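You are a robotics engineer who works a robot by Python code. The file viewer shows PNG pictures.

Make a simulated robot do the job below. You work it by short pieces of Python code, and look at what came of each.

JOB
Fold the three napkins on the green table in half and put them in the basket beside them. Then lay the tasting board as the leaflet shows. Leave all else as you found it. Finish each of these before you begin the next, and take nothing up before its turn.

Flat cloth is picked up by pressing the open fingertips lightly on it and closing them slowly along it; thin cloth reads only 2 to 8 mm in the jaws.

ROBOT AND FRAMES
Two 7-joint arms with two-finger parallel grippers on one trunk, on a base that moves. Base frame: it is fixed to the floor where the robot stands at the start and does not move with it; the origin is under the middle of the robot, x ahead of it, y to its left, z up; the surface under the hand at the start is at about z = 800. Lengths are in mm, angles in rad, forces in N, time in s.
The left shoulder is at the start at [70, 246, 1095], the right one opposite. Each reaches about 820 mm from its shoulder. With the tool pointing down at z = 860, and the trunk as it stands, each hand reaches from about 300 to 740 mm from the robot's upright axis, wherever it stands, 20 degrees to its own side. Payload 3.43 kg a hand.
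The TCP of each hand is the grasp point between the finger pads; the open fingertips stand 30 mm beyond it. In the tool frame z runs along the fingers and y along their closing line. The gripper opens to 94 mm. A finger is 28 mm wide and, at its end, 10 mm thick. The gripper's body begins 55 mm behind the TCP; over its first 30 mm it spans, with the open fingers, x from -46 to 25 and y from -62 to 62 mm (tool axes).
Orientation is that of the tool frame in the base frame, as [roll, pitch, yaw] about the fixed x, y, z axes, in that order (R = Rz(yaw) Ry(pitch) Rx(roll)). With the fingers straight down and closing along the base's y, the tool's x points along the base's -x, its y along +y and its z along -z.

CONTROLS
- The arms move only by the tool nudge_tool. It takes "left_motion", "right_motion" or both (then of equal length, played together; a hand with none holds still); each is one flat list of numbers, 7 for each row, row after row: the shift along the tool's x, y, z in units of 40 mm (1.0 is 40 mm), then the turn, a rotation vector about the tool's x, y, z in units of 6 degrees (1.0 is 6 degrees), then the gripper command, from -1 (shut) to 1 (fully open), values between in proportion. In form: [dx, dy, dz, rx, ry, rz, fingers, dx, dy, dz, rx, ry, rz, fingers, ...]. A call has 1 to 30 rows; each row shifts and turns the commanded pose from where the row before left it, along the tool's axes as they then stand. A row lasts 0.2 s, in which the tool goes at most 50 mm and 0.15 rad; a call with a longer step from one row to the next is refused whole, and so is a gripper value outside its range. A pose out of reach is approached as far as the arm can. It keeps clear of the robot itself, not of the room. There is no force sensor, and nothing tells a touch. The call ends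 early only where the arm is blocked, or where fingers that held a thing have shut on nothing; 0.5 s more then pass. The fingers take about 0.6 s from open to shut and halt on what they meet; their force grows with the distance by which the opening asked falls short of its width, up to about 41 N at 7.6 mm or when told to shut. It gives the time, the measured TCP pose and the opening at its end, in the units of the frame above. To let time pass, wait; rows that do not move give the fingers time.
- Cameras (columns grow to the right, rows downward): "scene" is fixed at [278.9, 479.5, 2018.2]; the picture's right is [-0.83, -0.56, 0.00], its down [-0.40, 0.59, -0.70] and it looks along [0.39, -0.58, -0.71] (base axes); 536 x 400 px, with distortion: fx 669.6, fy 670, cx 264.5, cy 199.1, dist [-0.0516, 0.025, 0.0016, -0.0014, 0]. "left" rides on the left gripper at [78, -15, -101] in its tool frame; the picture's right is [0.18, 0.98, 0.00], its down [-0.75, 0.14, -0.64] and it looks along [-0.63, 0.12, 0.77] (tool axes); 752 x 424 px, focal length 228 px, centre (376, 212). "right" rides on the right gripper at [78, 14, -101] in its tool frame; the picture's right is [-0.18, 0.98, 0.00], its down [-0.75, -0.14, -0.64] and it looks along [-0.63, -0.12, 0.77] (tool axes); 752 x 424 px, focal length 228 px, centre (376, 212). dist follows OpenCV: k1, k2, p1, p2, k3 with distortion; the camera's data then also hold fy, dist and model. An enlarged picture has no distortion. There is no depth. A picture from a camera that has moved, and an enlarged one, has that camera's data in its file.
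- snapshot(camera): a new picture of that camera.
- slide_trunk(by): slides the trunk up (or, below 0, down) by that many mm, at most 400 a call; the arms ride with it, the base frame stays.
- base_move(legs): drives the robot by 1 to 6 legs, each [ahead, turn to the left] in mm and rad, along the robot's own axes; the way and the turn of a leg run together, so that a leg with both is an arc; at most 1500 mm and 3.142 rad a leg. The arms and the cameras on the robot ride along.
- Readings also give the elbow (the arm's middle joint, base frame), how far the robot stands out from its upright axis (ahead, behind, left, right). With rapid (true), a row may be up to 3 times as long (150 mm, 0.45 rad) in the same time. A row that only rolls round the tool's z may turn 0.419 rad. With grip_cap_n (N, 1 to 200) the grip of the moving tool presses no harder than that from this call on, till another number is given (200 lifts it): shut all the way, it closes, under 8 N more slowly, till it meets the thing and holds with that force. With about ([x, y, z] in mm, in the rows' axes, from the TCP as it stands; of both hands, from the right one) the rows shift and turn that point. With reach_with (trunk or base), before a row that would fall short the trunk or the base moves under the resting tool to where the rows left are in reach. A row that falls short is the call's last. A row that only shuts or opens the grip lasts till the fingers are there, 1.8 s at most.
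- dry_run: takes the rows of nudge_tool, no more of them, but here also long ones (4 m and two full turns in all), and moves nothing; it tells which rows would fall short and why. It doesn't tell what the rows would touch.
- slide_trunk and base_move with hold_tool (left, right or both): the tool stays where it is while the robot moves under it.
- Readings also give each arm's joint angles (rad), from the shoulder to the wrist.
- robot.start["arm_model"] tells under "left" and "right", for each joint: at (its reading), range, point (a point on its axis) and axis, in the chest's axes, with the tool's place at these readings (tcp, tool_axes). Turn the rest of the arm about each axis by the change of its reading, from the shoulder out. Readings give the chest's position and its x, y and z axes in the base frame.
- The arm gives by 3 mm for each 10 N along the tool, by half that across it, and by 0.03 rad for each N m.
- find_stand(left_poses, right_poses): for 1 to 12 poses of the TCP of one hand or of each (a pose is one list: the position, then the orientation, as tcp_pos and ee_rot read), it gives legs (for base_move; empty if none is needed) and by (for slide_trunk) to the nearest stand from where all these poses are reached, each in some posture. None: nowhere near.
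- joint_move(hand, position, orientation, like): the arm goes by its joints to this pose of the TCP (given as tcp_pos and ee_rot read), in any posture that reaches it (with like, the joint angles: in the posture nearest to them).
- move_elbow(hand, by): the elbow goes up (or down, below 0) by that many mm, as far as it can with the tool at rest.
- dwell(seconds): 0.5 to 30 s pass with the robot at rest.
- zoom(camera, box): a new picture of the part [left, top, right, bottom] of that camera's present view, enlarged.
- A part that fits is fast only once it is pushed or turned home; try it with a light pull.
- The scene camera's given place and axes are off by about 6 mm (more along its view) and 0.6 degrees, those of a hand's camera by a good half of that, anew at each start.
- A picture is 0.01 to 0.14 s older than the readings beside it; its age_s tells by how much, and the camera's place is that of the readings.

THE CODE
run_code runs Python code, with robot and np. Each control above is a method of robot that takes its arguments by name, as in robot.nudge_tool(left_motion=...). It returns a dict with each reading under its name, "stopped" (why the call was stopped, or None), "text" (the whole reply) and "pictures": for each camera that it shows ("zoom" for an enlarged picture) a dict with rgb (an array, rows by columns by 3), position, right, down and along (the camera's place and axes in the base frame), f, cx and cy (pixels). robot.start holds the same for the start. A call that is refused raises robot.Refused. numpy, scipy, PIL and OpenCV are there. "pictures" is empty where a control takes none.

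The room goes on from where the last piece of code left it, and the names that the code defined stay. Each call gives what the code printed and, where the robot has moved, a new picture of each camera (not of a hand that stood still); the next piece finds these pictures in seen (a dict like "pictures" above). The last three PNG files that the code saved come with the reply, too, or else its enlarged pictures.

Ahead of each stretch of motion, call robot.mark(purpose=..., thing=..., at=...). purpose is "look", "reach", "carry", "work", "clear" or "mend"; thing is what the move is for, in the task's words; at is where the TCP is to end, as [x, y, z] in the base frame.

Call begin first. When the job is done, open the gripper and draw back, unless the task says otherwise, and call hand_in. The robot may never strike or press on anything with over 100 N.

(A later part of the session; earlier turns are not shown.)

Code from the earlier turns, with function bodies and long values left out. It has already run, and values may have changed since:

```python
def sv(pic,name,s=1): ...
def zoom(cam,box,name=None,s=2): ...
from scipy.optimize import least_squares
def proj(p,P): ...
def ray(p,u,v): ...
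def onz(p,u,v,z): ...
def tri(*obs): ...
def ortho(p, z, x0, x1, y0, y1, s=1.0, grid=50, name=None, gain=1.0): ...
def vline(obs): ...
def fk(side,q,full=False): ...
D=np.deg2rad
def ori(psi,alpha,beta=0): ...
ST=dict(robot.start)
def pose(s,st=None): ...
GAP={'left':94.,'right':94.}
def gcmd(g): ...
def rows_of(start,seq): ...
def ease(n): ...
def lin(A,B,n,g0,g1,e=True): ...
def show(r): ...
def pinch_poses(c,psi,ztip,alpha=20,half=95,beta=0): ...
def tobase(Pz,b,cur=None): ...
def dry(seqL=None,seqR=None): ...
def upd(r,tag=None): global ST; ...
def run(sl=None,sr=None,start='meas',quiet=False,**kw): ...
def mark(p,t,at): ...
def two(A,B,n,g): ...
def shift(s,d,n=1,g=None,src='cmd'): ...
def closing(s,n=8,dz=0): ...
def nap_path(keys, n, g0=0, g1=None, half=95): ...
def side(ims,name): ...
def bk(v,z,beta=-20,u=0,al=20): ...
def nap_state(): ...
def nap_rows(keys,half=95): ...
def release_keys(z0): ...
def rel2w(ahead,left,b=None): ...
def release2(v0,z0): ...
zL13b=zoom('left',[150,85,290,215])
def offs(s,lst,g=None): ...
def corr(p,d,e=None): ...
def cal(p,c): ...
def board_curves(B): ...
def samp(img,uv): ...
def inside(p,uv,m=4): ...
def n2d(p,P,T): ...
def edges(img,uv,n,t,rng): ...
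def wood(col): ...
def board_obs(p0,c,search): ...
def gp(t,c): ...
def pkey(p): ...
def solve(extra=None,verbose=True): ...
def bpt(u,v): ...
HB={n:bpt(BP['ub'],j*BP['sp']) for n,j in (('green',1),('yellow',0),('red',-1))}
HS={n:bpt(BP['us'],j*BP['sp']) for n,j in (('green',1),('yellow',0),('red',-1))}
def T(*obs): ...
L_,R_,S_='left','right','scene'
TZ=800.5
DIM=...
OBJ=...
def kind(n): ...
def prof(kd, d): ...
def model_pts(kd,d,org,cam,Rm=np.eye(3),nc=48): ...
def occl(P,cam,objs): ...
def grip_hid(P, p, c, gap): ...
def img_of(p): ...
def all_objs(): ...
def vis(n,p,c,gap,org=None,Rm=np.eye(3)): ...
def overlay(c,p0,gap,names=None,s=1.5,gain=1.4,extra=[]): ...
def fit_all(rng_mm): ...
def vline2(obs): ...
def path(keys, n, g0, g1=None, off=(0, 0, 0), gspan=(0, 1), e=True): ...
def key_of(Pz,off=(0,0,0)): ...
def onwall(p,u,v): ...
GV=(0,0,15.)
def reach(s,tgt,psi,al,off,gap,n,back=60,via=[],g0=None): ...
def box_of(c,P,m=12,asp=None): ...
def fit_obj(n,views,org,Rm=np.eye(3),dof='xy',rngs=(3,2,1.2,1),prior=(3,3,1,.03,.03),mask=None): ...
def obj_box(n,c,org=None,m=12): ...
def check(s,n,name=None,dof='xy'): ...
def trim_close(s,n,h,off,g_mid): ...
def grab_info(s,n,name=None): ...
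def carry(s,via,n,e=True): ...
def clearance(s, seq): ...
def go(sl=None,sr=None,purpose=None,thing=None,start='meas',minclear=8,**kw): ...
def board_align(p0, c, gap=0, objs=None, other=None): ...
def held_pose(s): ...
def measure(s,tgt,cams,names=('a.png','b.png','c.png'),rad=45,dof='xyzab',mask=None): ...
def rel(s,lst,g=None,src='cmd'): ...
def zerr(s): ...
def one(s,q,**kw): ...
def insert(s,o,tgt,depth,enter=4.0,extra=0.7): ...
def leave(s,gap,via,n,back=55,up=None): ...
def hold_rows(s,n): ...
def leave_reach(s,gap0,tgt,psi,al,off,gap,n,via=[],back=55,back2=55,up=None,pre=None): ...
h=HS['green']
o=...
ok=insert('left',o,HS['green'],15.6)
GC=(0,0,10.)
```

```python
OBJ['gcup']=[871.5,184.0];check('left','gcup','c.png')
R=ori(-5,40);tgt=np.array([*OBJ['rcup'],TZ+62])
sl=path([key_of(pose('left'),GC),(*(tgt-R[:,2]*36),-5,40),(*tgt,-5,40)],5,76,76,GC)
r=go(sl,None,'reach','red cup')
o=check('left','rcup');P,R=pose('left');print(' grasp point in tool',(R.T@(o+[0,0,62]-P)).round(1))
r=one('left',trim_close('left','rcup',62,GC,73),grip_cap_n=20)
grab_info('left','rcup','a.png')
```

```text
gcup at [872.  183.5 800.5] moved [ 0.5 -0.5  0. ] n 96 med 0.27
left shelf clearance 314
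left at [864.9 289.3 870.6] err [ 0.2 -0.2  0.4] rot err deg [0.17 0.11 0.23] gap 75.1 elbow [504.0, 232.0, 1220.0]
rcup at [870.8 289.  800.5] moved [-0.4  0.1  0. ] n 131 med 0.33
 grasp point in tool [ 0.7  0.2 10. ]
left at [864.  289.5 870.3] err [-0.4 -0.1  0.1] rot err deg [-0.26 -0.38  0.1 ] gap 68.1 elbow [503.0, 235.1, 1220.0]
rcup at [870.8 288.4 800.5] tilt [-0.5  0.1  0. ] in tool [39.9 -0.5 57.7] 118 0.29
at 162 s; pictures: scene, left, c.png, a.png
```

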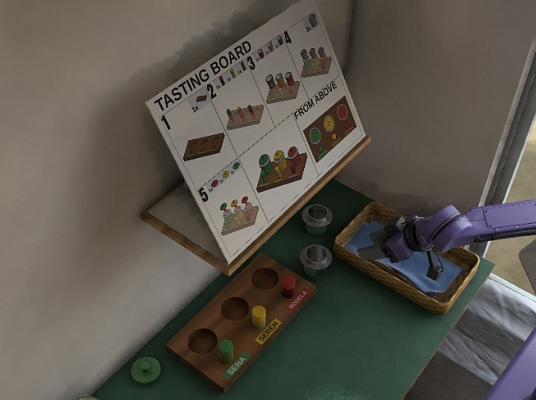

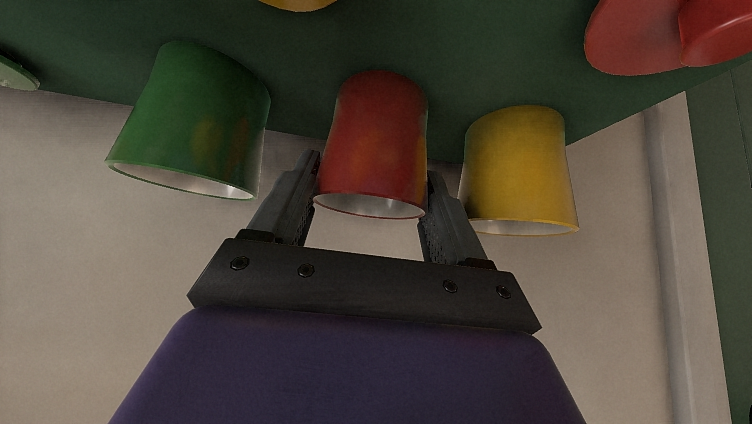

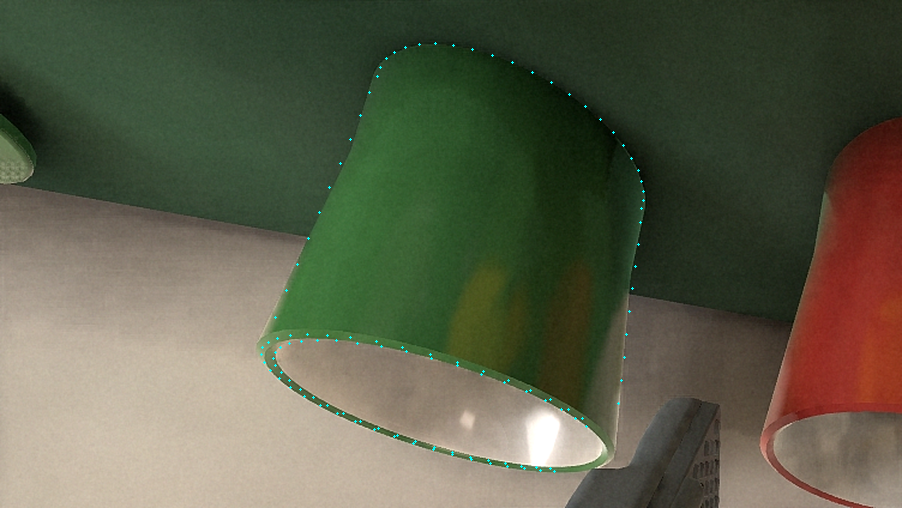

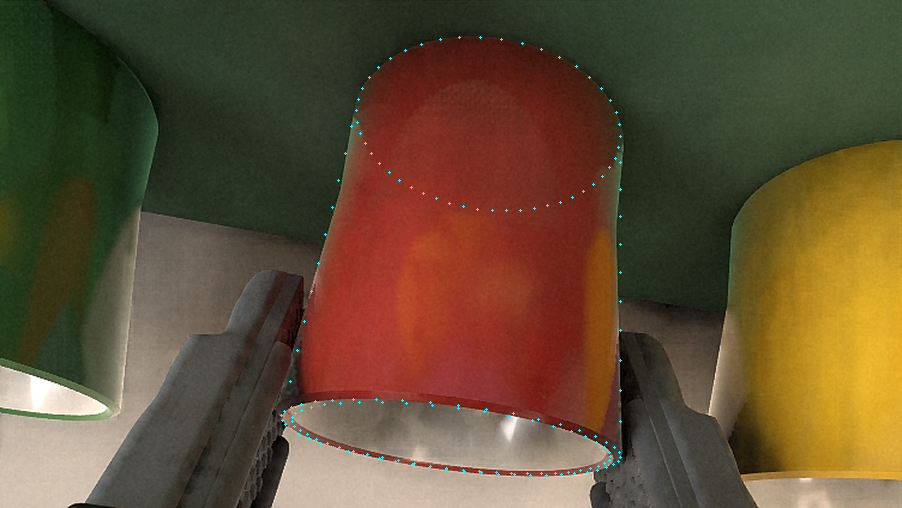

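```python
DIM.update(cz=18.,cb=29.5,ct=34.)
_prof0=prof
def prof(kd,d):
    if kd=='cup': return [(d['ct'],d['ch']),(d['ci'],d['ch']),(d['cb'],0.5)],[(d['cb'],0,d['cb'],d['cz']),(d['cb'],d['cz'],d['ct'],d['ch'])]
    return _prof0(kd,d)
zc1=zoom('left',[280,55,480,230]);zc2=zoom('left',[90,30,290,210]);zc3=zoom('left',[420,90,620,245])
def fit_dims(items,keys,rngs=(1.5,1,0.8)):
    for rg in rngs:
        ob=[]
        for n,c,p0,gap in items:
            p=cal(p0,c);P,Tn,ok=vis(n,p,c,gap);uv,nn,t=n2d(p,P,Tn);sc=p['f']/((P[ok]-p['position'])@p['along']).mean()
            e,m,o2=edges(img_of(p0),uv,nn,t,max(2,rg*sc));ok&=o2&(m>2);ob.append((n,p,np.where(ok)[0],e[ok],nn[ok],sc))
        ns=sorted({i[0] for i in items});x0=np.r_[[DIM[q] for q in keys],np.concatenate([OBJ[n][:2] for n in ns])]
        def f(x):
            d=dict(DIM);d.update(zip(keys,x));res=[(x-x0)*.2]
            for n,p,idx,e,nn,sc in ob:
                i=len(keys)+2*ns.index(n);P,_=model_pts(kind(n),d,np.array([x[i],x[i+1],TZ]),p['position'])
                r=((proj(p,P[idx])-e)*nn).sum(1)/sc/(0.25*rg);res.append(np.sign(r)*np.sqrt(np.log1p(r*r)))
            return np.concatenate(res)
        x=least_squares(f,x0).x;DIM.update(zip(keys,x))
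        for i,n in enumerate(ns): OBJ[n]=list(x[len(keys)+2*i:len(keys)+2*i+2])
    print({q:round(float(DIM[q]),1) for q in keys},{n:np.round(OBJ[n],1).tolist() for n in ns})
fit_dims([('rcup',L_,zc1,68),('gcup',L_,zc2,68),('ycup',L_,zc3,68),('rcup',L_,zL13b,2),('ycup',L_,zL13b,2)],['cb','cz','ct','ci','ch'])
grab_info('left','rcup')
h=HB['red']
sl=carry('left',[(869,288,848,-5,40),(856,258,884,-7,40),(836,130,882,-13,40),(823,25,845,-18,40),(816,-100,838,-23,40),(804,-245,837,-28,40),(h[0],h[1],829.5,-28,40)],24)
r=go(sl,None,'carry','red cup')
o,R2=measure('left',h,['left','right','scene'],rad=55)
```

```text
{'cb': 29.8, 'cz': 15.1, 'ct': 33.5, 'ci': 33.4, 'ch': 70.2} {'gcup': [872.3, 183.7], 'rcup': [871.3, 288.6], 'ycup': [879.7, 381.2]}
rcup at [871.7 288.6 800.5] tilt [ 0.1 -0.1  0. ] in tool [39.2 -0.1 58.3] 138 0.04
left shelf clearance 29
NOT RUN left hand would fall short: row 17, 18, 19, 20, 21, 22, 23, 24 (row 17: the arm would meet the robot's body; short by 16.0 mm and 0.017 rad; another posture of the arm reaches the last pose; with reach_with the robot looks for a place from which the rows are in reach)
left board pts 0 [0. 0. 0. 0. 0. 0.]
right board pts 167 [-0.1  0.1  0.3 -1.5  0.2 -0.6]
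scene board pts 226 [ 0.  -0.   0.   0.   0.1  0. ]
   left alone: off target [ 78.3 583.5 -23. ] 133 0.13
Traceback (most recent call last):
  File "code67", line 29, in <module>
    o,R2=measure('left',h,['left','right','scene'],rad=55)
         ~~~~~~~^^^^^^^^^^^^^^^^^^^^^^^^^^^^^^^^^^^^^^^^^^
  File "code60", line 28, in measure
    o,R2,nn,md=fit_obj(n,[v],org,Rm,dof='xy',mask=mask);print('  ',v[0],'alone: off target',(o-tgt).round(1),nn,round(md,2))
               ~~~~~~~^^^^^^^^^^^^^^^^^^^^^^^^^^^^^^^^^
  File "code57", line 27, in fit_obj
    r=f(x[act],True)
  File "code57", line 25, in f
    return np.concatenate(res)
           ~~~~~~~~~~~~~~^^^^^
ValueError: need at least one array to concatenate
at 162 s; pictures: scene, 242_zoom.png, 244_zoom.png, 246_zoom.png
```

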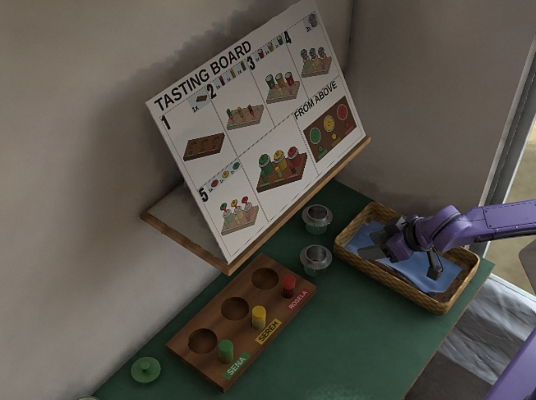

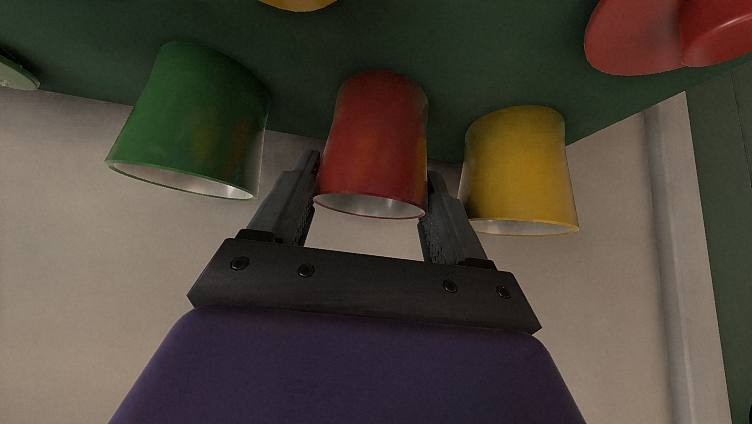

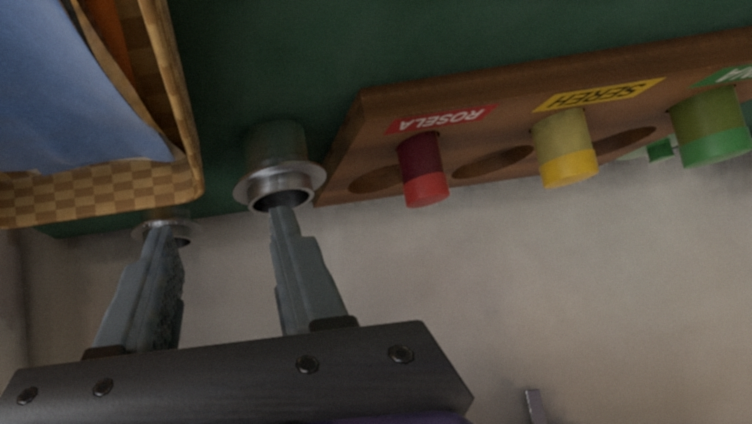

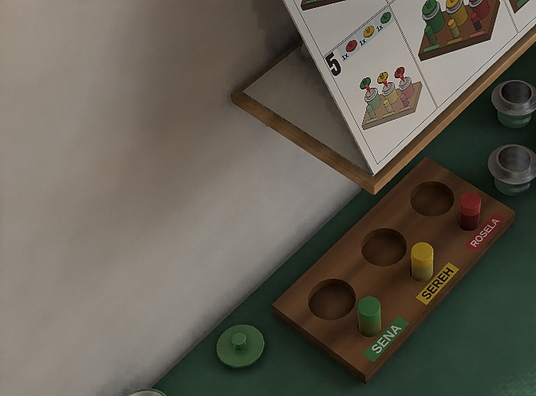

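```python
DIM.update(cb=29.9,cz=15.5,ct=34.0,ci=32.0,ch=70.2)
show(ST)
def dr(s,q): 
    try: return robot.dry_run(**{s+'_motion':rows_of(pose(s),q)})['text'][:260]
    except robot.Refused as e: return 'REF '+str(e)[:200]
def cup_path(h,pe,n=24):
    f=lambda u:-5+(pe+5)*u
    return carry('left',[(869,288,848,-5,40),(856,258,884,f(.1),40),(836,130,882,f(.35),40),(823,25,845,f(.6),40),(816,-100,838,f(.8),40),(804,-245,837,pe,40),(h[0],h[1],829.5,pe,40)],n)
for pe in (-5,-15,-40,-55):
    print(pe,dr('left',cup_path(HB['red'],pe)))
b0=ST['robot x, y, heading']
for hd in (-15,-20,-25):
    q=cup_path(HB['red'],-28);q=[(*tobase(p[:2],(b0[0],b0[1],D(hd))),0) for p in q]
    print('heading',hd,dr('left',q))
```

```text
left [864.0, 289.5, 870.3] [-3.14, 0.703, 3.061] gap 68.1 elbow [503.0, 235.1, 1220.0] q [2.143, 0.298, -0.291, 1.342, -1.953, 0.374, 1.58]
right [599.5, -439.2, 928.2] [3.136, 0.785, 3.136] gap 44.1 elbow [191.0, -602.0, 1110.0] q [2.246, 1.473, 0.785, 2.311, -1.939, -1.049, 1.211]
t 161.5 base [144.1, -58.9, -0.135] chest [140.6, -81.3, 1097.3] [-0.003, -0.0216, 0.9998] out [700.0, 270.0, 490.0, 630.0] stopped None
-5 left hand would fall short: row 13, 14, 15, 16, 17, 18, 19, 20, 21, 22, 23, 24 (row 13: the arm would meet the robot's body; short by 4.0 mm and 0.0 rad; no clear posture reaches the last pose from here; it does with the base 100.0 mm ahead and 0.0 to the left
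-15 left hand would fall short: row 15, 16, 17, 18, 19, 20, 21, 22, 23, 24 (row 15: the arm would meet the robot's body; short by 25.0 mm and 0.0 rad; another posture of the arm reaches the last pose; with reach_with the robot looks for a place from which the rows
-40 left hand would fall short: row 21, 22, 23, 24 (row 21: joint 2, 5 at its end (1 is at the shoulder); short by 21.0 mm and 0.0 rad; another posture of the arm reaches the last pose; with reach_with the robot looks for a place from which the rows are in reach)
-55 left hand would fall short: row 23, 24 (row 23: joint 2, 5 at its end (1 is at the shoulder); short by 8.0 mm and 0.0 rad; another posture of the arm reaches the last pose; with reach_with the robot looks for a place from which the rows are in reach)
heading -15 every row is in reach
heading -20 every row is in reach
heading -25 every row is in reach
at 162 s; pictures: scene
```

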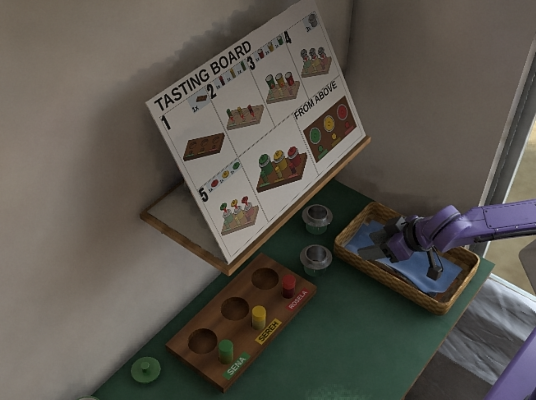

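```python
GS=(0,0,24.)
def kp(x,y,z,psi,al,off): 
    R=ori(psi,al);return (np.array([x,y,z],float)-R@np.array(off),R)
def drv(s,ps,hd): return dr(s,[(*tobase(p,(b0[0],b0[1],D(hd))),40) for p in ps])
for hd in (-15,-18,-22):
    st=[kp(724,-401,852,0,50,GS),kp(724,-401,935,0,50,GS),kp(793,-295,935,5,50,GS),kp(801,-190,935,20,50,GS),kp(801,-190,890,20,50,GS),kp(740,-400,935,0,50,GS),kp(788,-514,852,-15,50,GS),kp(788,-500,935,-5,50,GS),kp(793,-295,935,5,50,GS),kp(793,-295,890,5,50,GS)]
    print(hd,'right',drv('right',st,hd))
    ld=[kp(880,381,862,0,40,GC),kp(783,381,820,0,45,GS),kp(780,200,930,-10,45,GS),kp(800,-100,930,-25,45,GS),kp(793,-295,925,-32,45,GS),kp(793,-295,905,-32,45,GS)]
    print(hd,'left',drv('left',ld,hd))
```

```text
-15 right every row is in reach
-15 left every row is in reach
-18 right every row is in reach
-18 left every row is in reach
-22 right every row is in reach
-22 left every row is in reach
at 162 s; pictures: scene
```

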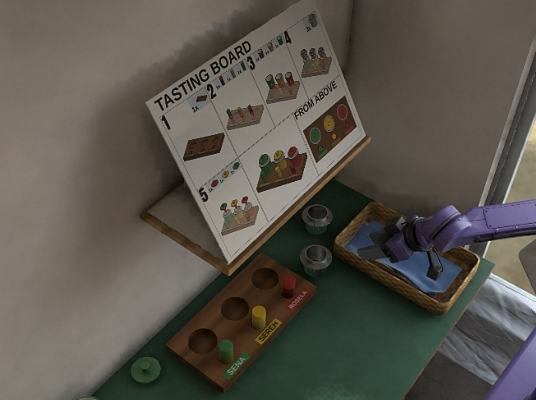

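```python
sl=carry('left',[(869,288,848,-5,40),(848,264,884,-5,40),(795,205,886,-5,40)],9)
mark('carry','red cup',kp(*HB['red'][:2],870,-28,40,GC)[0])
r=go(sl,None)
if r and not r['stopped'] and ST['left_finger_gap']>64:
    r=robot.base_move(legs=[[0,-0.197]],hold_tool='right');upd(r);show(r)
    print(held_pose('left'))
```

```text
left shelf clearance 225
left at [789.  206.3 955.4] err [ 1.4  0.5 -0.4] rot err deg [-0.23  0.2  -0.11] gap 68.1 elbow [430.0, 195.0, 1321.0]
left [829.0, 74.2, 956.0] [3.136, 0.693, 2.85] gap 68.1 elbow [474.0, 131.0, 1321.0] q [2.569, 0.113, -0.267, 1.827, -1.878, 0.243, 1.623]
right [599.6, -439.6, 928.3] [3.135, 0.789, 3.131] gap 44.1 elbow [201.0, -585.0, 1172.0] q [2.136, 1.005, 0.853, 2.117, -1.943, -0.826, 1.299]
t 166.5 base [141.9, -58.9, -0.329] chest [136.5, -79.9, 1097.4] [-0.0067, -0.0204, 0.9998] out [640.0, 270.0, 400.0, 580.0] stopped None
(array([835.80389819,  72.34964943, 886.12588107]), array([[ 0.97875535,  0.20495857,  0.005472  ],
       [-0.20490079,  0.97873568, -0.00959881],
       [-0.007323  ,  0.00827367,  0.99993896]]))
at 167 s; pictures: scene, left
```

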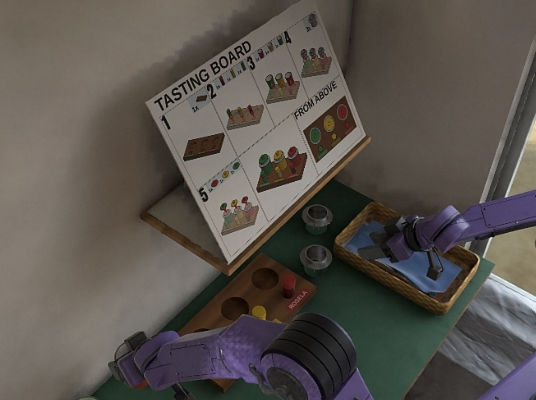

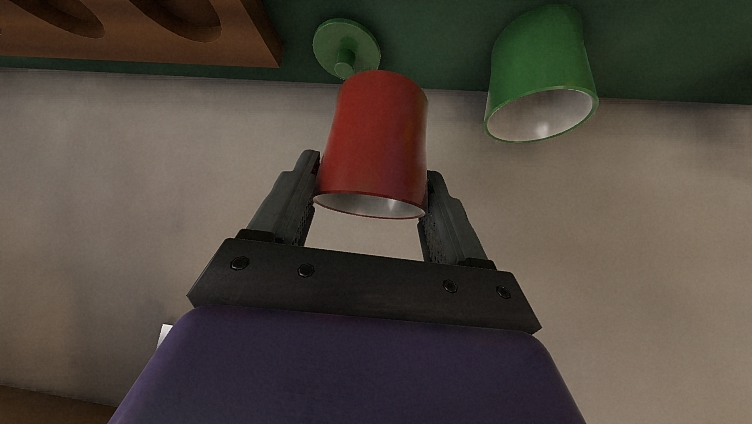

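```python
h=HB['red']
sl=carry('left',[(826,10,848,-19,40),(816,-100,838,-23,40),(804,-245,837,-28,40),(h[0],h[1],829.5,-28,40)],15)
r=go(sl,None,'carry','red cup')
if r: o,R2=measure('left',h,['left','right','scene'],rad=55)
```

```text
left shelf clearance 29
left at [ 785.4 -290.1  898.9] err [-1.3  1.4 -0.4] rot err deg [-0.09 -0.2   0.19] gap 68.1 elbow [520.0, 22.0, 1219.0]
left board pts 35 [-0.5  0.7 -0.8  1.6  1.5 -1.3]
right board pts 44 [ 0.6  0.   0.1  0.1 -1.1 -1.2]
scene board pts 38 [-0.  -0.  -0.1  0.2 -0.1 -0.1]
   left alone: off target [-1.   1.2  5.6] 122 0.33
   right alone: off target [-3.8  0.3  5.6] 88 0.27
   scene alone: off target [-0.7  1.1  5.6] 88 0.17
told [-1.   1.3  5.6] fit [-0.7  1.1  5.6] tilt [-0.2 -0.4] axis [-0.007  0.005  1.   ] 271 0.21
at 171 s; pictures: scene, left, a.png, b.png, c.png
```

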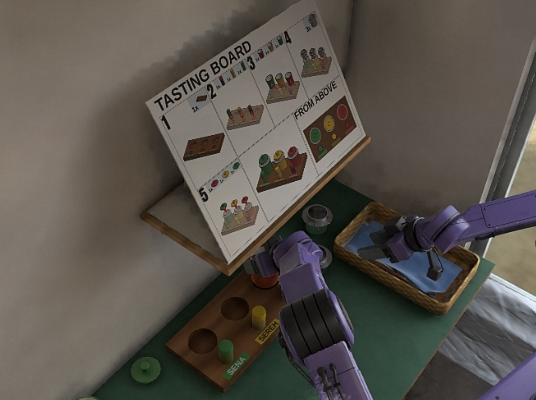

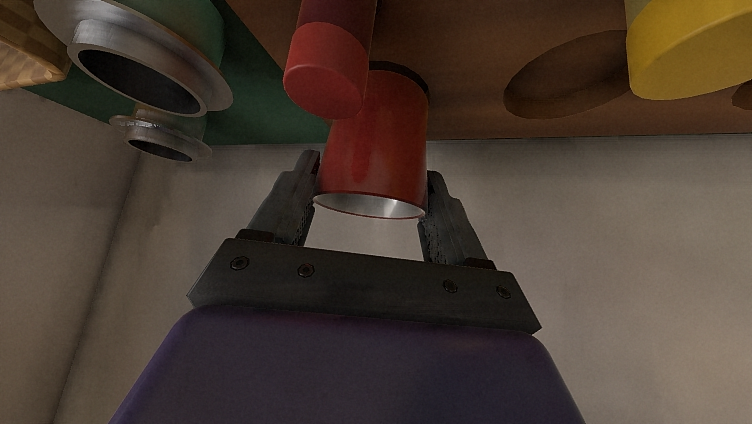

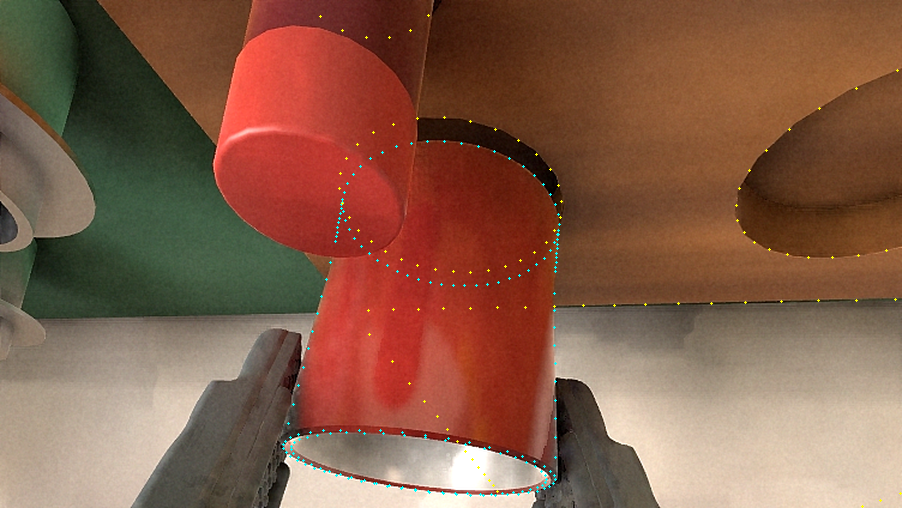

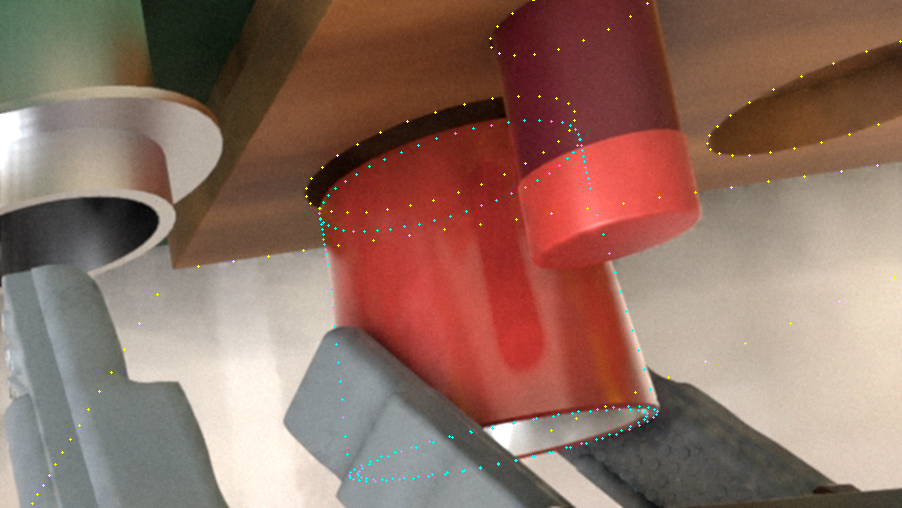

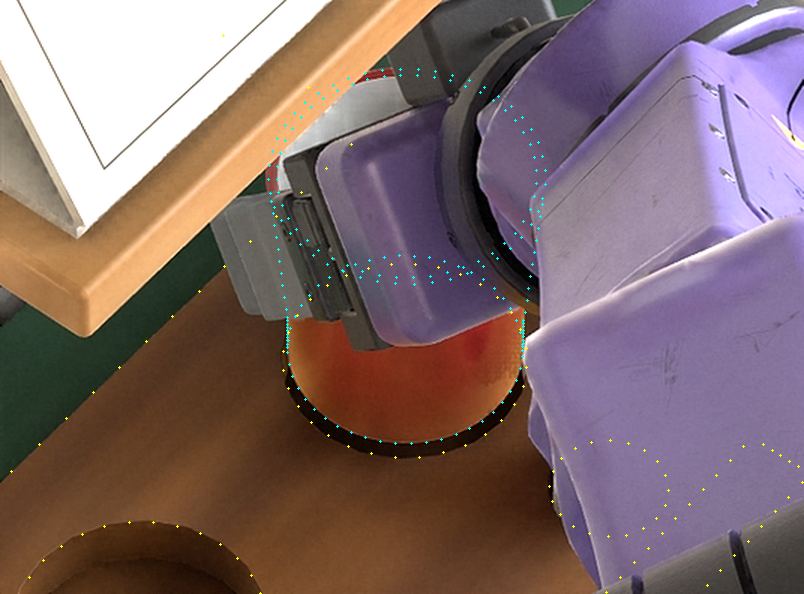

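```python
ok=insert('left',o,HB['red'],15.6)
print(held_pose('left')[0].round(1))
if ok and zerr('left')<2.2:
    OBJ['rcup']=[*HB['red'][:2],808.0]
    sl=leave_reach('left',80,[*OBJ['ycup'],TZ+62],0,40,GC,80,22,via=[(745,-100,914,-20,40),(765,150,922,-8,40),(805,335,925,0,40)],back=58,back2=58)
    mark('clear','red cup',sl[4][0]);r=go(sl,None,'reach','yellow cup')
    if r:
        o=check('left','ycup','a.png');P,R=pose('left');print(' grasp point in tool',(R.T@(o+[0,0,62]-P)).round(1))
```

```text
left at [ 785.9 -291.4  889.8] err [-1.4  1.2  0. ] rot err deg [ 0.02 -0.    0.19] gap 68.1 elbow [524.0, 22.0, 1211.0]
left at [ 785.9 -291.1  878.4] err [-1.4  1.5  0.9] rot err deg [-0.11 -0.06  0.23] gap 68.1 elbow [524.0, 17.0, 1206.0]
held up by 1.4
[ 792.5 -294.8  808.6]
left shelf clearance 29
left at [875.  381.4 869.9] err [ 1.8  0.2 -0.3] rot err deg [ 0.29  0.01 -0.25] gap 80.0 elbow [521.0, 291.0, 1208.0]
ycup at [880.1 381.9 800.5] moved [0.4 0.7 0. ] n 148 med 0.21
 grasp point in tool [0.9 0.5 8.9]
at 179 s; pictures: scene, left, a.png
```

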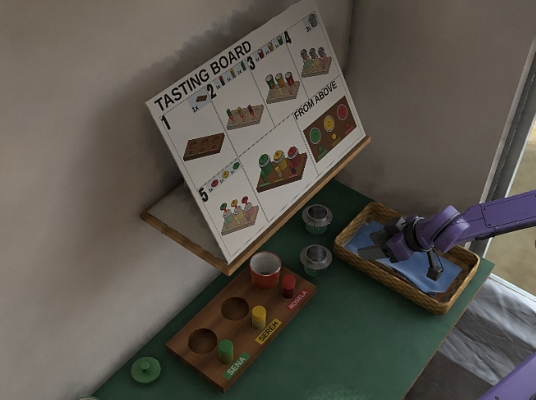

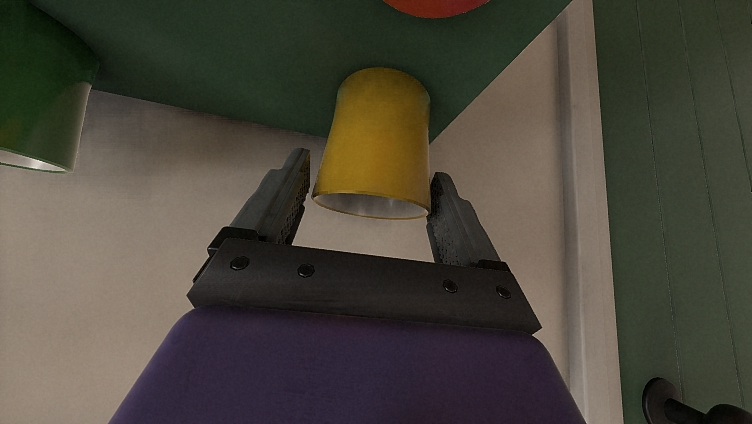

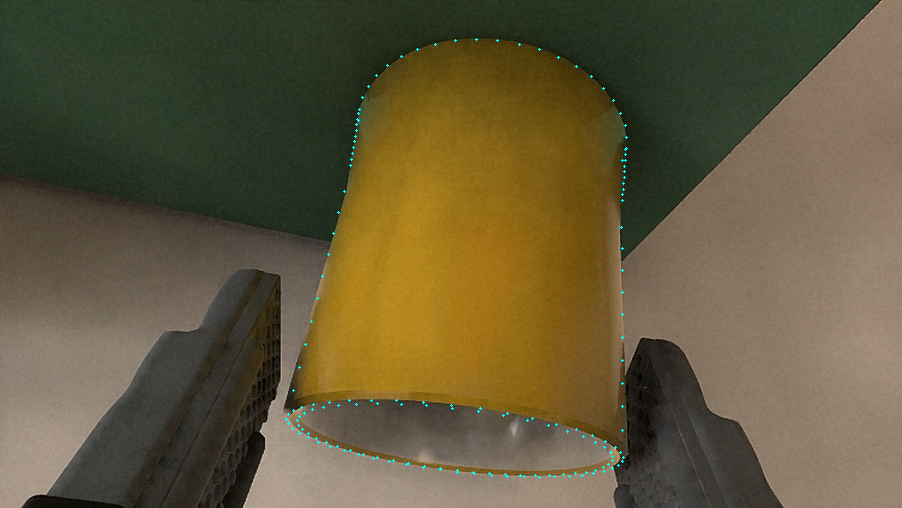

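```python
r=one('left',trim_close('left','ycup',62,GC,75),grip_cap_n=20)
grab_info('left','ycup')
h=HB['yellow']
if abs(ST['left_finger_gap']-68)<2:
    sl=carry('left',[(877,378,838,0,40),(860,290,882,-3,40),(838,130,882,-10,40),(824,20,846,-15,40),(815,-95,838,-19,40),(804,-170,835,-20,40),(h[0],h[1],829.5,-20,40)],22)
    r=go(sl,None,'carry','yellow cup')
    if r: o,R2=measure('left',h,['left','scene'],rad=55)
```

```text
left at [873.5 381.1 870.5] err [-0.1 -0.8  0.3] rot err deg [-0.22 -0.11  0.22] gap 68.4 elbow [519.0, 292.0, 1209.0]
ycup at [880.1 381.  800.5] tilt [-0.2 -0.4  0. ] in tool [40.  -0.2 57.8] 141 0.17
left shelf clearance 30
left at [ 794.9 -187.6  899.1] err [-0.2  0.4 -0.4] rot err deg [ 0.04  0.17 -0.22] gap 68.4 elbow [488.0, 23.0, 1267.0]
left board pts 57 [-0.5  1.1 -0.4  6.2  1.2 -0.1]
scene board pts 56 [ 0.  -0.  -0.   0.1 -0.  -0.2]
   left alone: off target [-0.2  0.4  5.6] 116 0.22
   scene alone: off target [-0.5 -0.1  5.6] 87 0.16
told [-0.5  0.4  5.6] fit [-0.8  0.4  5.9] tilt [0.5 0.4] axis [ 0.005 -0.01   1.   ] 212 0.2
at 187 s; pictures: scene, left, a.png, b.png
```

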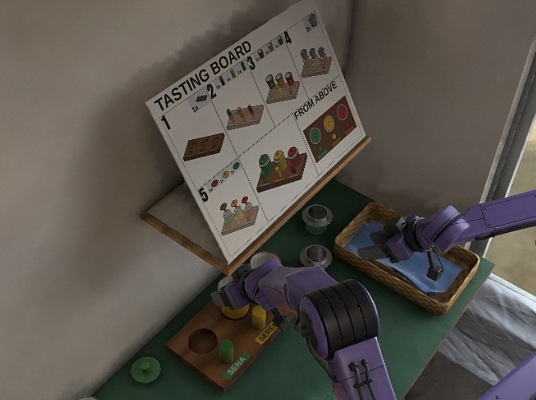

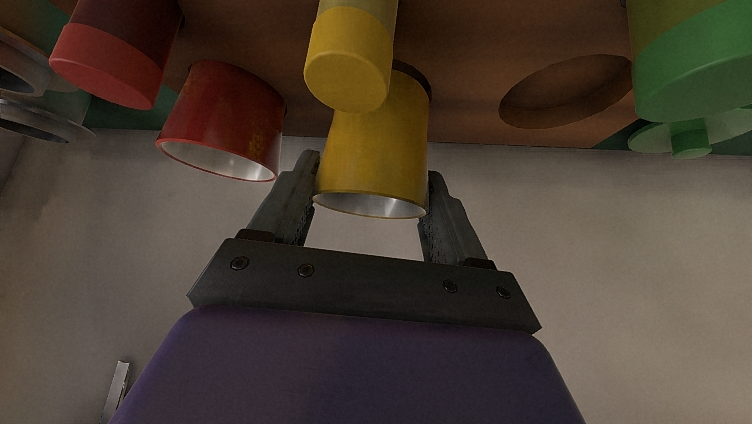

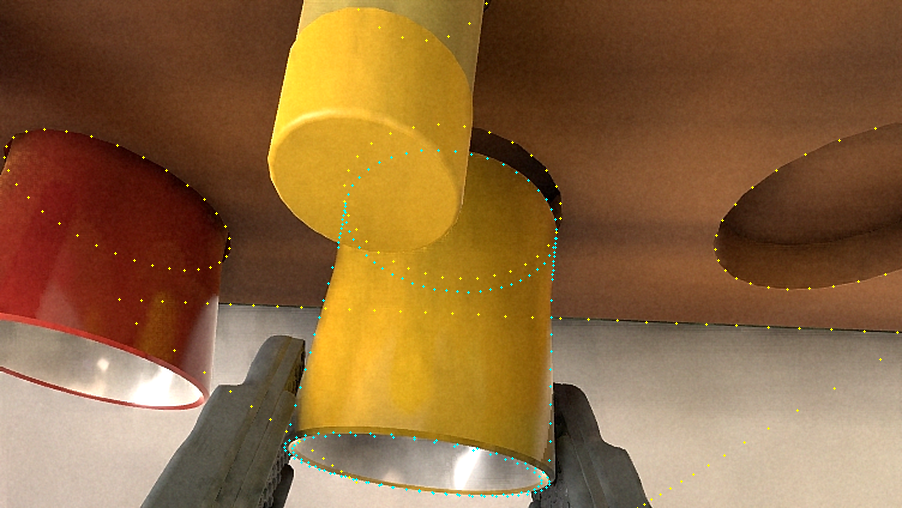

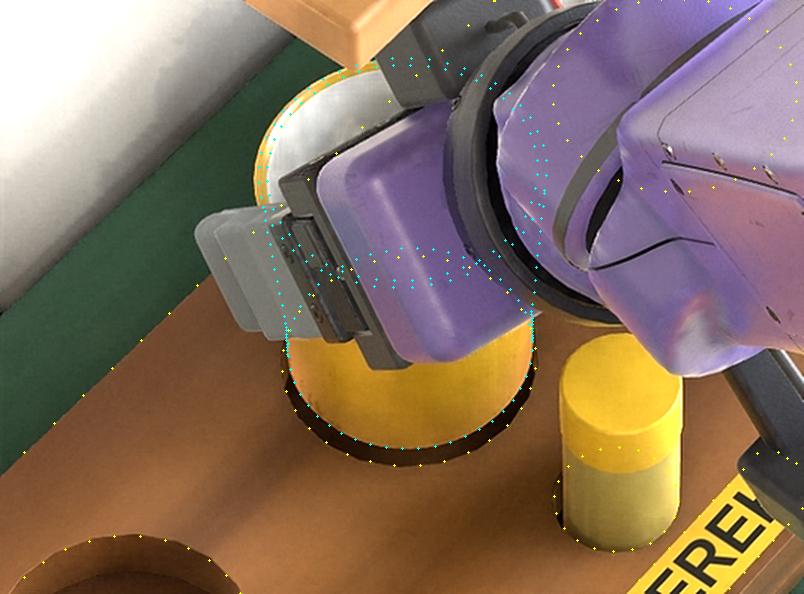

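```python
o=o*0.5+0.5*(HB['yellow']+[-0.4,0.2,5.7])
ok=insert('left',o,HB['yellow'],15.6)
print(held_pose('left')[0].round(1))
if ok and zerr('left')<2.2:
    OBJ['ycup']=[*HB['yellow'][:2],808.0]
    sl=leave_reach('left',78,[*OBJ['gcup'],TZ+62],-8,40,GC,80,16,via=[(770,-40,916,-15,40),(805,140,922,-8,40)],back=58,back2=58)
    mark('clear','yellow cup',sl[4][0]);r=go(sl,None,'reach','green cup')
    if r:
        o=check('left','gcup','a.png');P,R=pose('left');print(' grasp point in tool',(R.T@(o+[0,0,62]-P)).round(1))
```

```text
left at [ 794.8 -187.9  889.8] err [-1.   0.4  0.1] rot err deg [ 0.04  0.17 -0.22] gap 68.4 elbow [486.0, 13.0, 1262.0]
left at [ 794.7 -188.1  878.4] err [-1.1  0.2  1. ] rot err deg [-0.02  0.14 -0.26] gap 68.4 elbow [481.0, -1.0, 1254.0]
held up by 1.4
[ 800.6 -190.5  808.4]
left shelf clearance 31
left at [862.8 186.  869.8] err [-3.1  1.4 -0.4] rot err deg [ 0.07 -0.    0.18] gap 78.3 elbow [518.0, 256.0, 1245.0]
gcup at [873.7 182.9 800.5] moved [ 1.4 -0.8  0. ] n 143 med 0.21
 grasp point in tool [-3.9 -1.6 12.8]
at 194 s; pictures: scene, left, a.png
```

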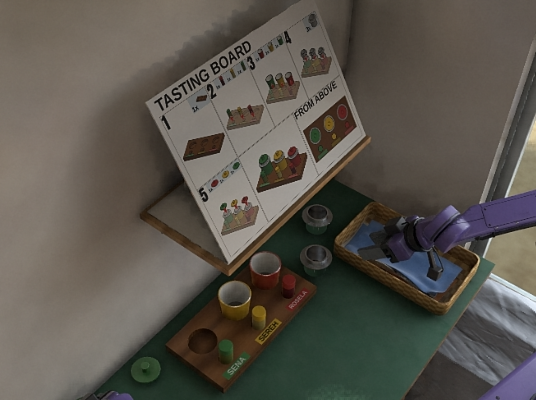

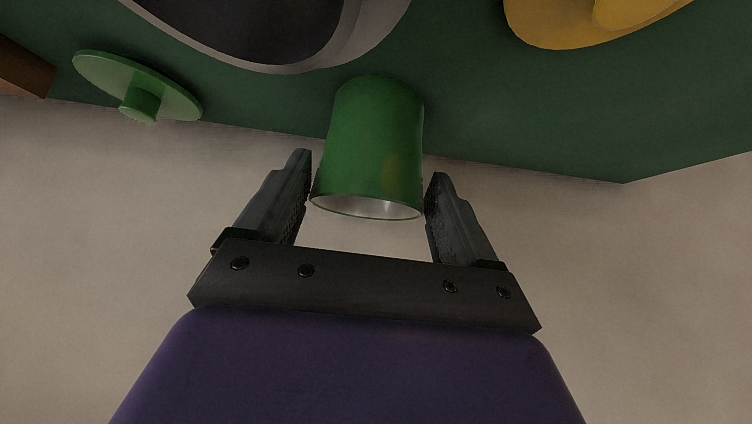

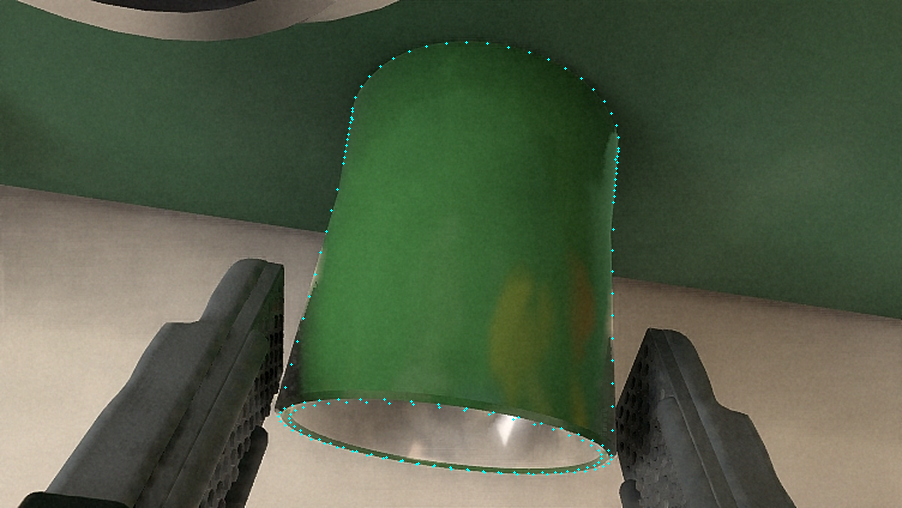

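```python
r=one('left',trim_close('left','gcup',62,GC,76),grip_cap_n=20)
grab_info('left','gcup')
h=HB['green']
if abs(ST['left_finger_gap']-68)<2:
    sl=carry('left',[(872,179,828,-8,40),(859,120,841,-10,40),(832,10,841,-13,40),(812,-66,836,-15,40),(h[0],h[1],829.5,-15,40)],14)
    r=go(sl,None,'carry','green cup')
    if r: o,R2=measure('left',h,['left','scene'],rad=55)
```

```text
left at [869.2 182.8 870. ] err [ 1.9 -0.9 -0.2] rot err deg [ 0.41  0.06 -0.01] gap 67.9 elbow [523.0, 244.0, 1244.0]
gcup at [875.5 181.8 800.5] tilt [-0.2  0.2  0. ] in tool [39.6 -0.7 57.5] 131 0.17
left shelf clearance 36
left at [804.8 -83.7 899.6] err [ 1.7 -0.5  0.6] rot err deg [-0.02  0.01  0.11] gap 67.9 elbow [495.0, 73.0, 1288.0]
left board pts 27 [-0.5  0.3 -0.2  4.   0.1 -2.2]
scene board pts 42 [ 0.  -0.1 -0.   0.2 -0.  -0.1]
   left alone: off target [ 1.1 -1.1  6.6] 122 0.24
   scene alone: off target [ 1.5 -1.1  6.6] 95 0.24
told [ 1.7 -0.5  6.6] fit [ 1.5 -1.2  6.4] tilt [-0.9  0.2] axis [0.005 0.015 1.   ] 219 0.23
at 200 s; pictures: scene, left, a.png, b.png
```

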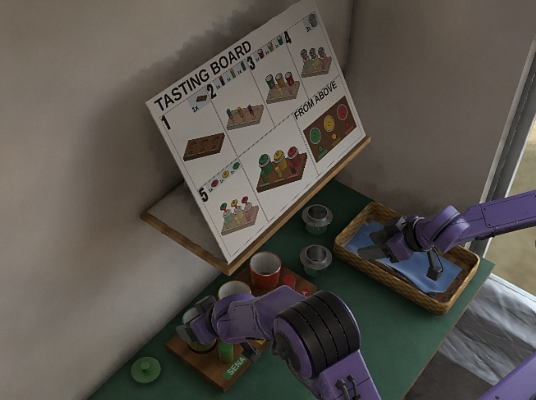

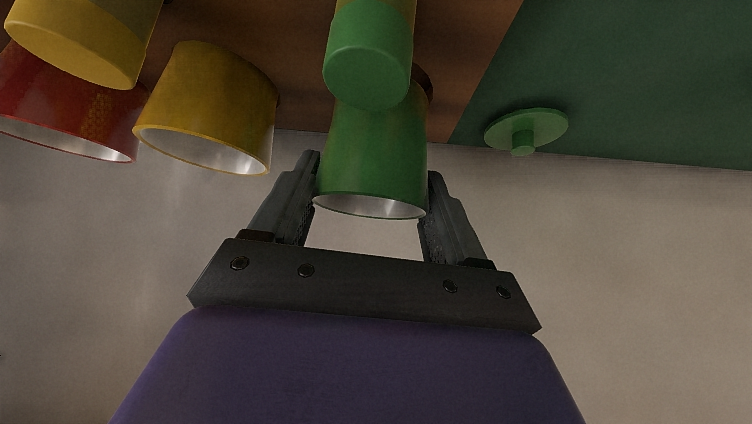

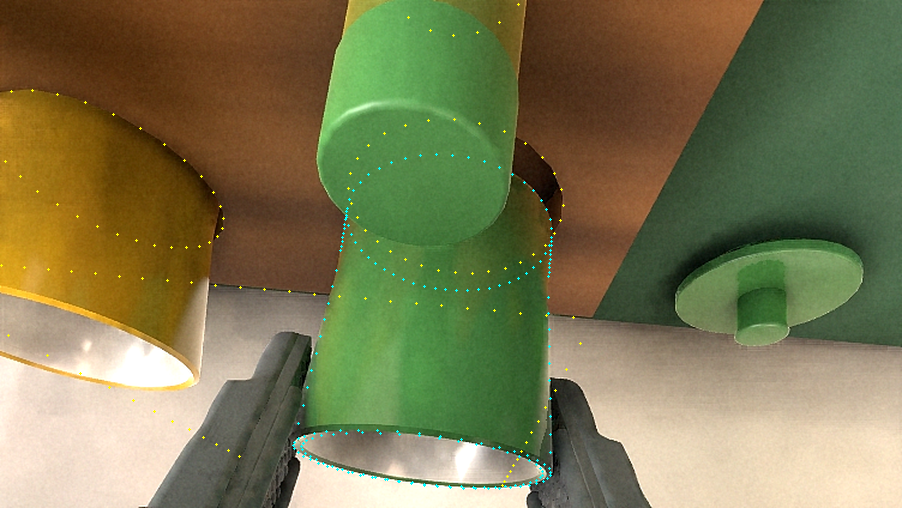

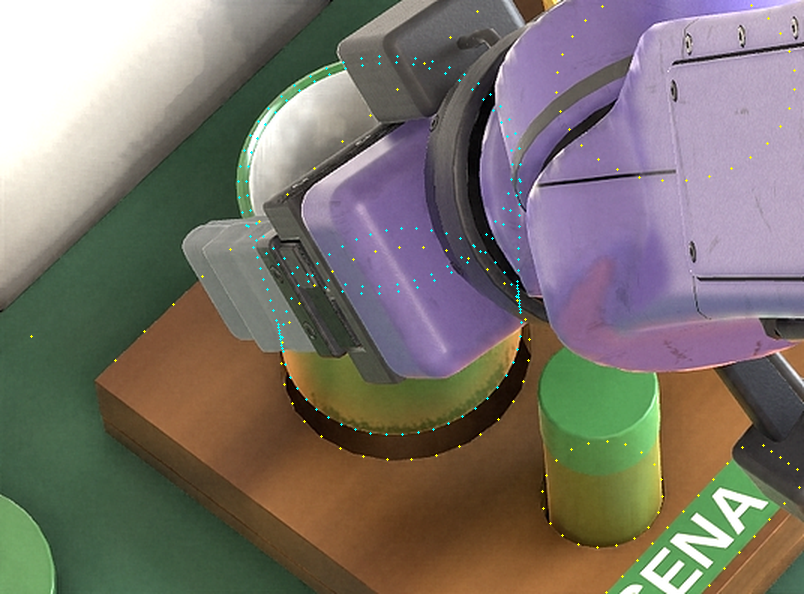

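```python
ok=insert('left',o,HB['green'],15.6)
print(held_pose('left')[0].round(1))
GS=(9.,0,25.);HS_=48.5
if ok and zerr('left')<2.2:
    OBJ['gcup']=[*HB['green'][:2],808.0]
    sl=leave_reach('left',78,[*OBJ['st3'],TZ+HS_+9],-10,50,GS,68,14,via=[(750,40,912,-12,46)],back=58,pre=(-22,3,32))
    R=ori(0,50);t=np.array([*OBJ['st1'],TZ+HS_+9])
    sr=hold_rows('right',3)+path([key_of(pose('right'),GS),(*(t+[-25,-3,32]),0,50),(*t,0,50)],12,44,68,GS,gspan=(0,.6))
    mark('clear','green cup',sl[4][0]);r=go(sl,sr,'reach','strainers')
    if r:
        for s,n,f_ in (('right','st1','a.png'),('left','st3','b.png')):
            o=check(s,n,f_);P,R=pose(s);print(' axis from grasp point',(o+[0,0,HS_]-P-R@GS).round(1))
```

```text
left at [801.8 -81.7 889.7] err [0.2 0.3 1.1] rot err deg [-0.07  0.03  0.07] gap 67.9 elbow [504.1, 86.0, 1283.0]
left at [802.1 -82.7 878. ] err [ 0.5 -0.7  1.7] rot err deg [-0.1  -0.09  0.01] gap 67.9 elbow [514.0, 93.0, 1274.0]
held up by 1.1
[808.4 -85.2 808.5]
left shelf clearance 36
right shelf clearance 99
left at [743.7 160.9 879.4] err [-2.8  0.7 -1.6] rot err deg [0.   0.1  0.09] gap 67.6 elbow [443.0, 350.0, 1245.0]
right at [ 709.9 -400.2  881.4] err [-0.4  0.5  0.4] rot err deg [-0.21 -0.08 -0.15] gap 67.6 elbow [310.0, -535.0, 1146.9]
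st1 at [ 722.2 -401.2  800.5] moved [-1.4 -0.5  0. ] n 191 med 0.09
 axis from grasp point [-1.1 -0.9 -9.5]
st3 at [761.4 158.4 800.5] moved [1.7 0.5 0. ] n 195 med 0.11
 axis from grasp point [ 4.5 -0.2 -7.4]
at 208 s; pictures: scene, right, left, a.png, b.png
```

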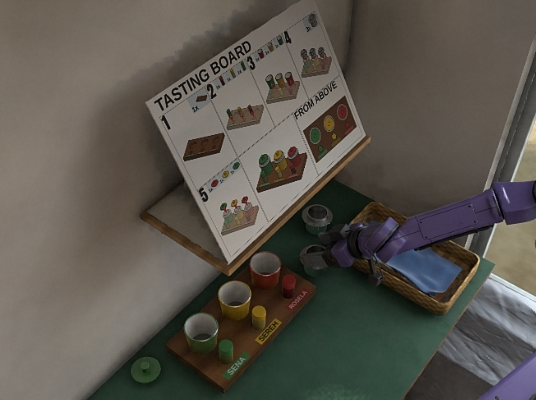

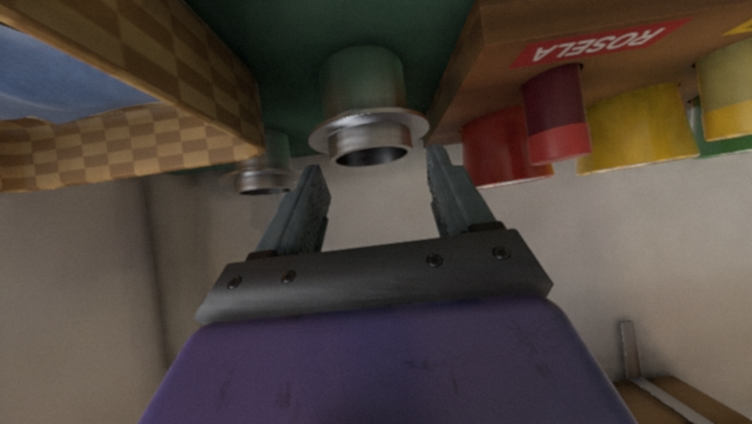

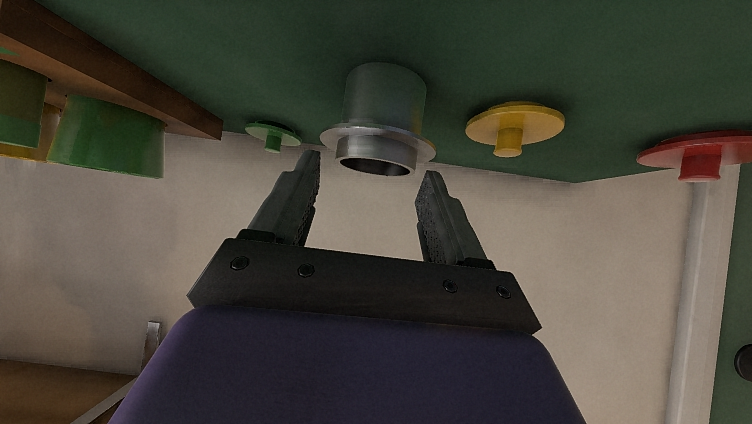

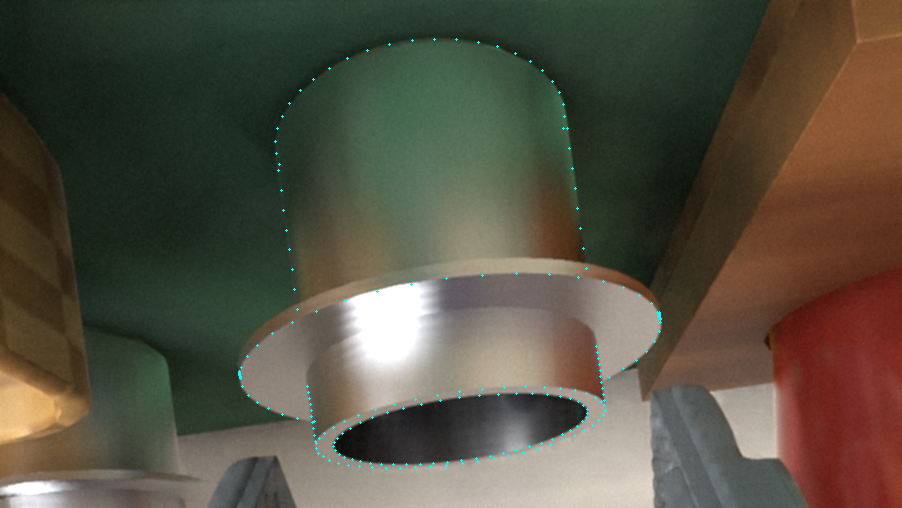

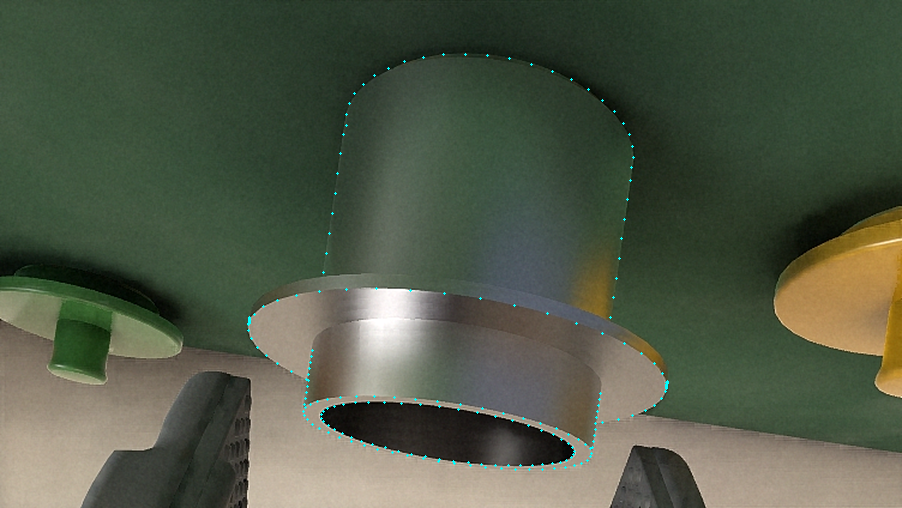

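```python
zl1=zoom('left',[445,80,585,170]);zl2=zoom('left',[620,115,752,195]);zl3=zoom('left',[215,95,340,170])
def down_close(s,n,h,off,g_mid):
    P,R=pose(s);tgt=np.array([*OBJ[n][:2],TZ+h])-R@np.array(off,float)
    return [(P+(tgt-P)*[.8,.8,.5],R,GAP[s]),(tgt,R,(GAP[s]+g_mid)/2),(tgt,R,g_mid),(tgt,R,0)]
sl=down_close('left','st3',HS_,GS,61);sr=down_close('right','st1',HS_,GS,61)
mark('reach','strainers',sr[-1][0])
r=run(sl,sr,grip_cap_n=22)
grab_info('right','st1','a.png');grab_info('left','st3','b.png')
DIM.update(lz0=7.,lz1=10.,lp=21.)
fit_dims([('ylid',L_,zl1,68),('rlid',L_,zl2,68),('glid',L_,zl3,68)],['lr','lz0','lz1','lp','kr','kh'],rngs=(2,1.2,.8))
overlay(L_,zl1,68,['ylid'],s=1.3).save('c.png')
```

```text
left at [749.1 160.3 871.8] err [ 0.9 -0.4 -0.2] rot err deg [-0.14 -0.15  0.03] gap 49.3 elbow [446.0, 356.0, 1232.0]
right at [ 708.2 -401.5  872. ] err [-0.6 -0.4  0.1] rot err deg [ 0.26 -0.    0.13] gap 48.7 elbow [310.0, -537.0, 1140.0]
st1 at [ 722.2 -402.5  800.5] tilt [0.3 0.2 0. ] in tool [45.8 -1.1 56.6] 154 0.14
st3 at [762.4 157.6 800.5] tilt [0.  0.1 0. ] in tool [46.  -0.2 56.2] 166 0.17
{'lr': 29.9, 'lz0': 7.6, 'lz1': 11.4, 'lp': 21.2, 'kr': 8.9, 'kh': 27.1} {'glid': [869.6, 28.4], 'rlid': [783.7, 382.0], 'ylid': [779.0, 248.5]}
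at 211 s; pictures: scene, right, left, a.png, b.png, c.png
```

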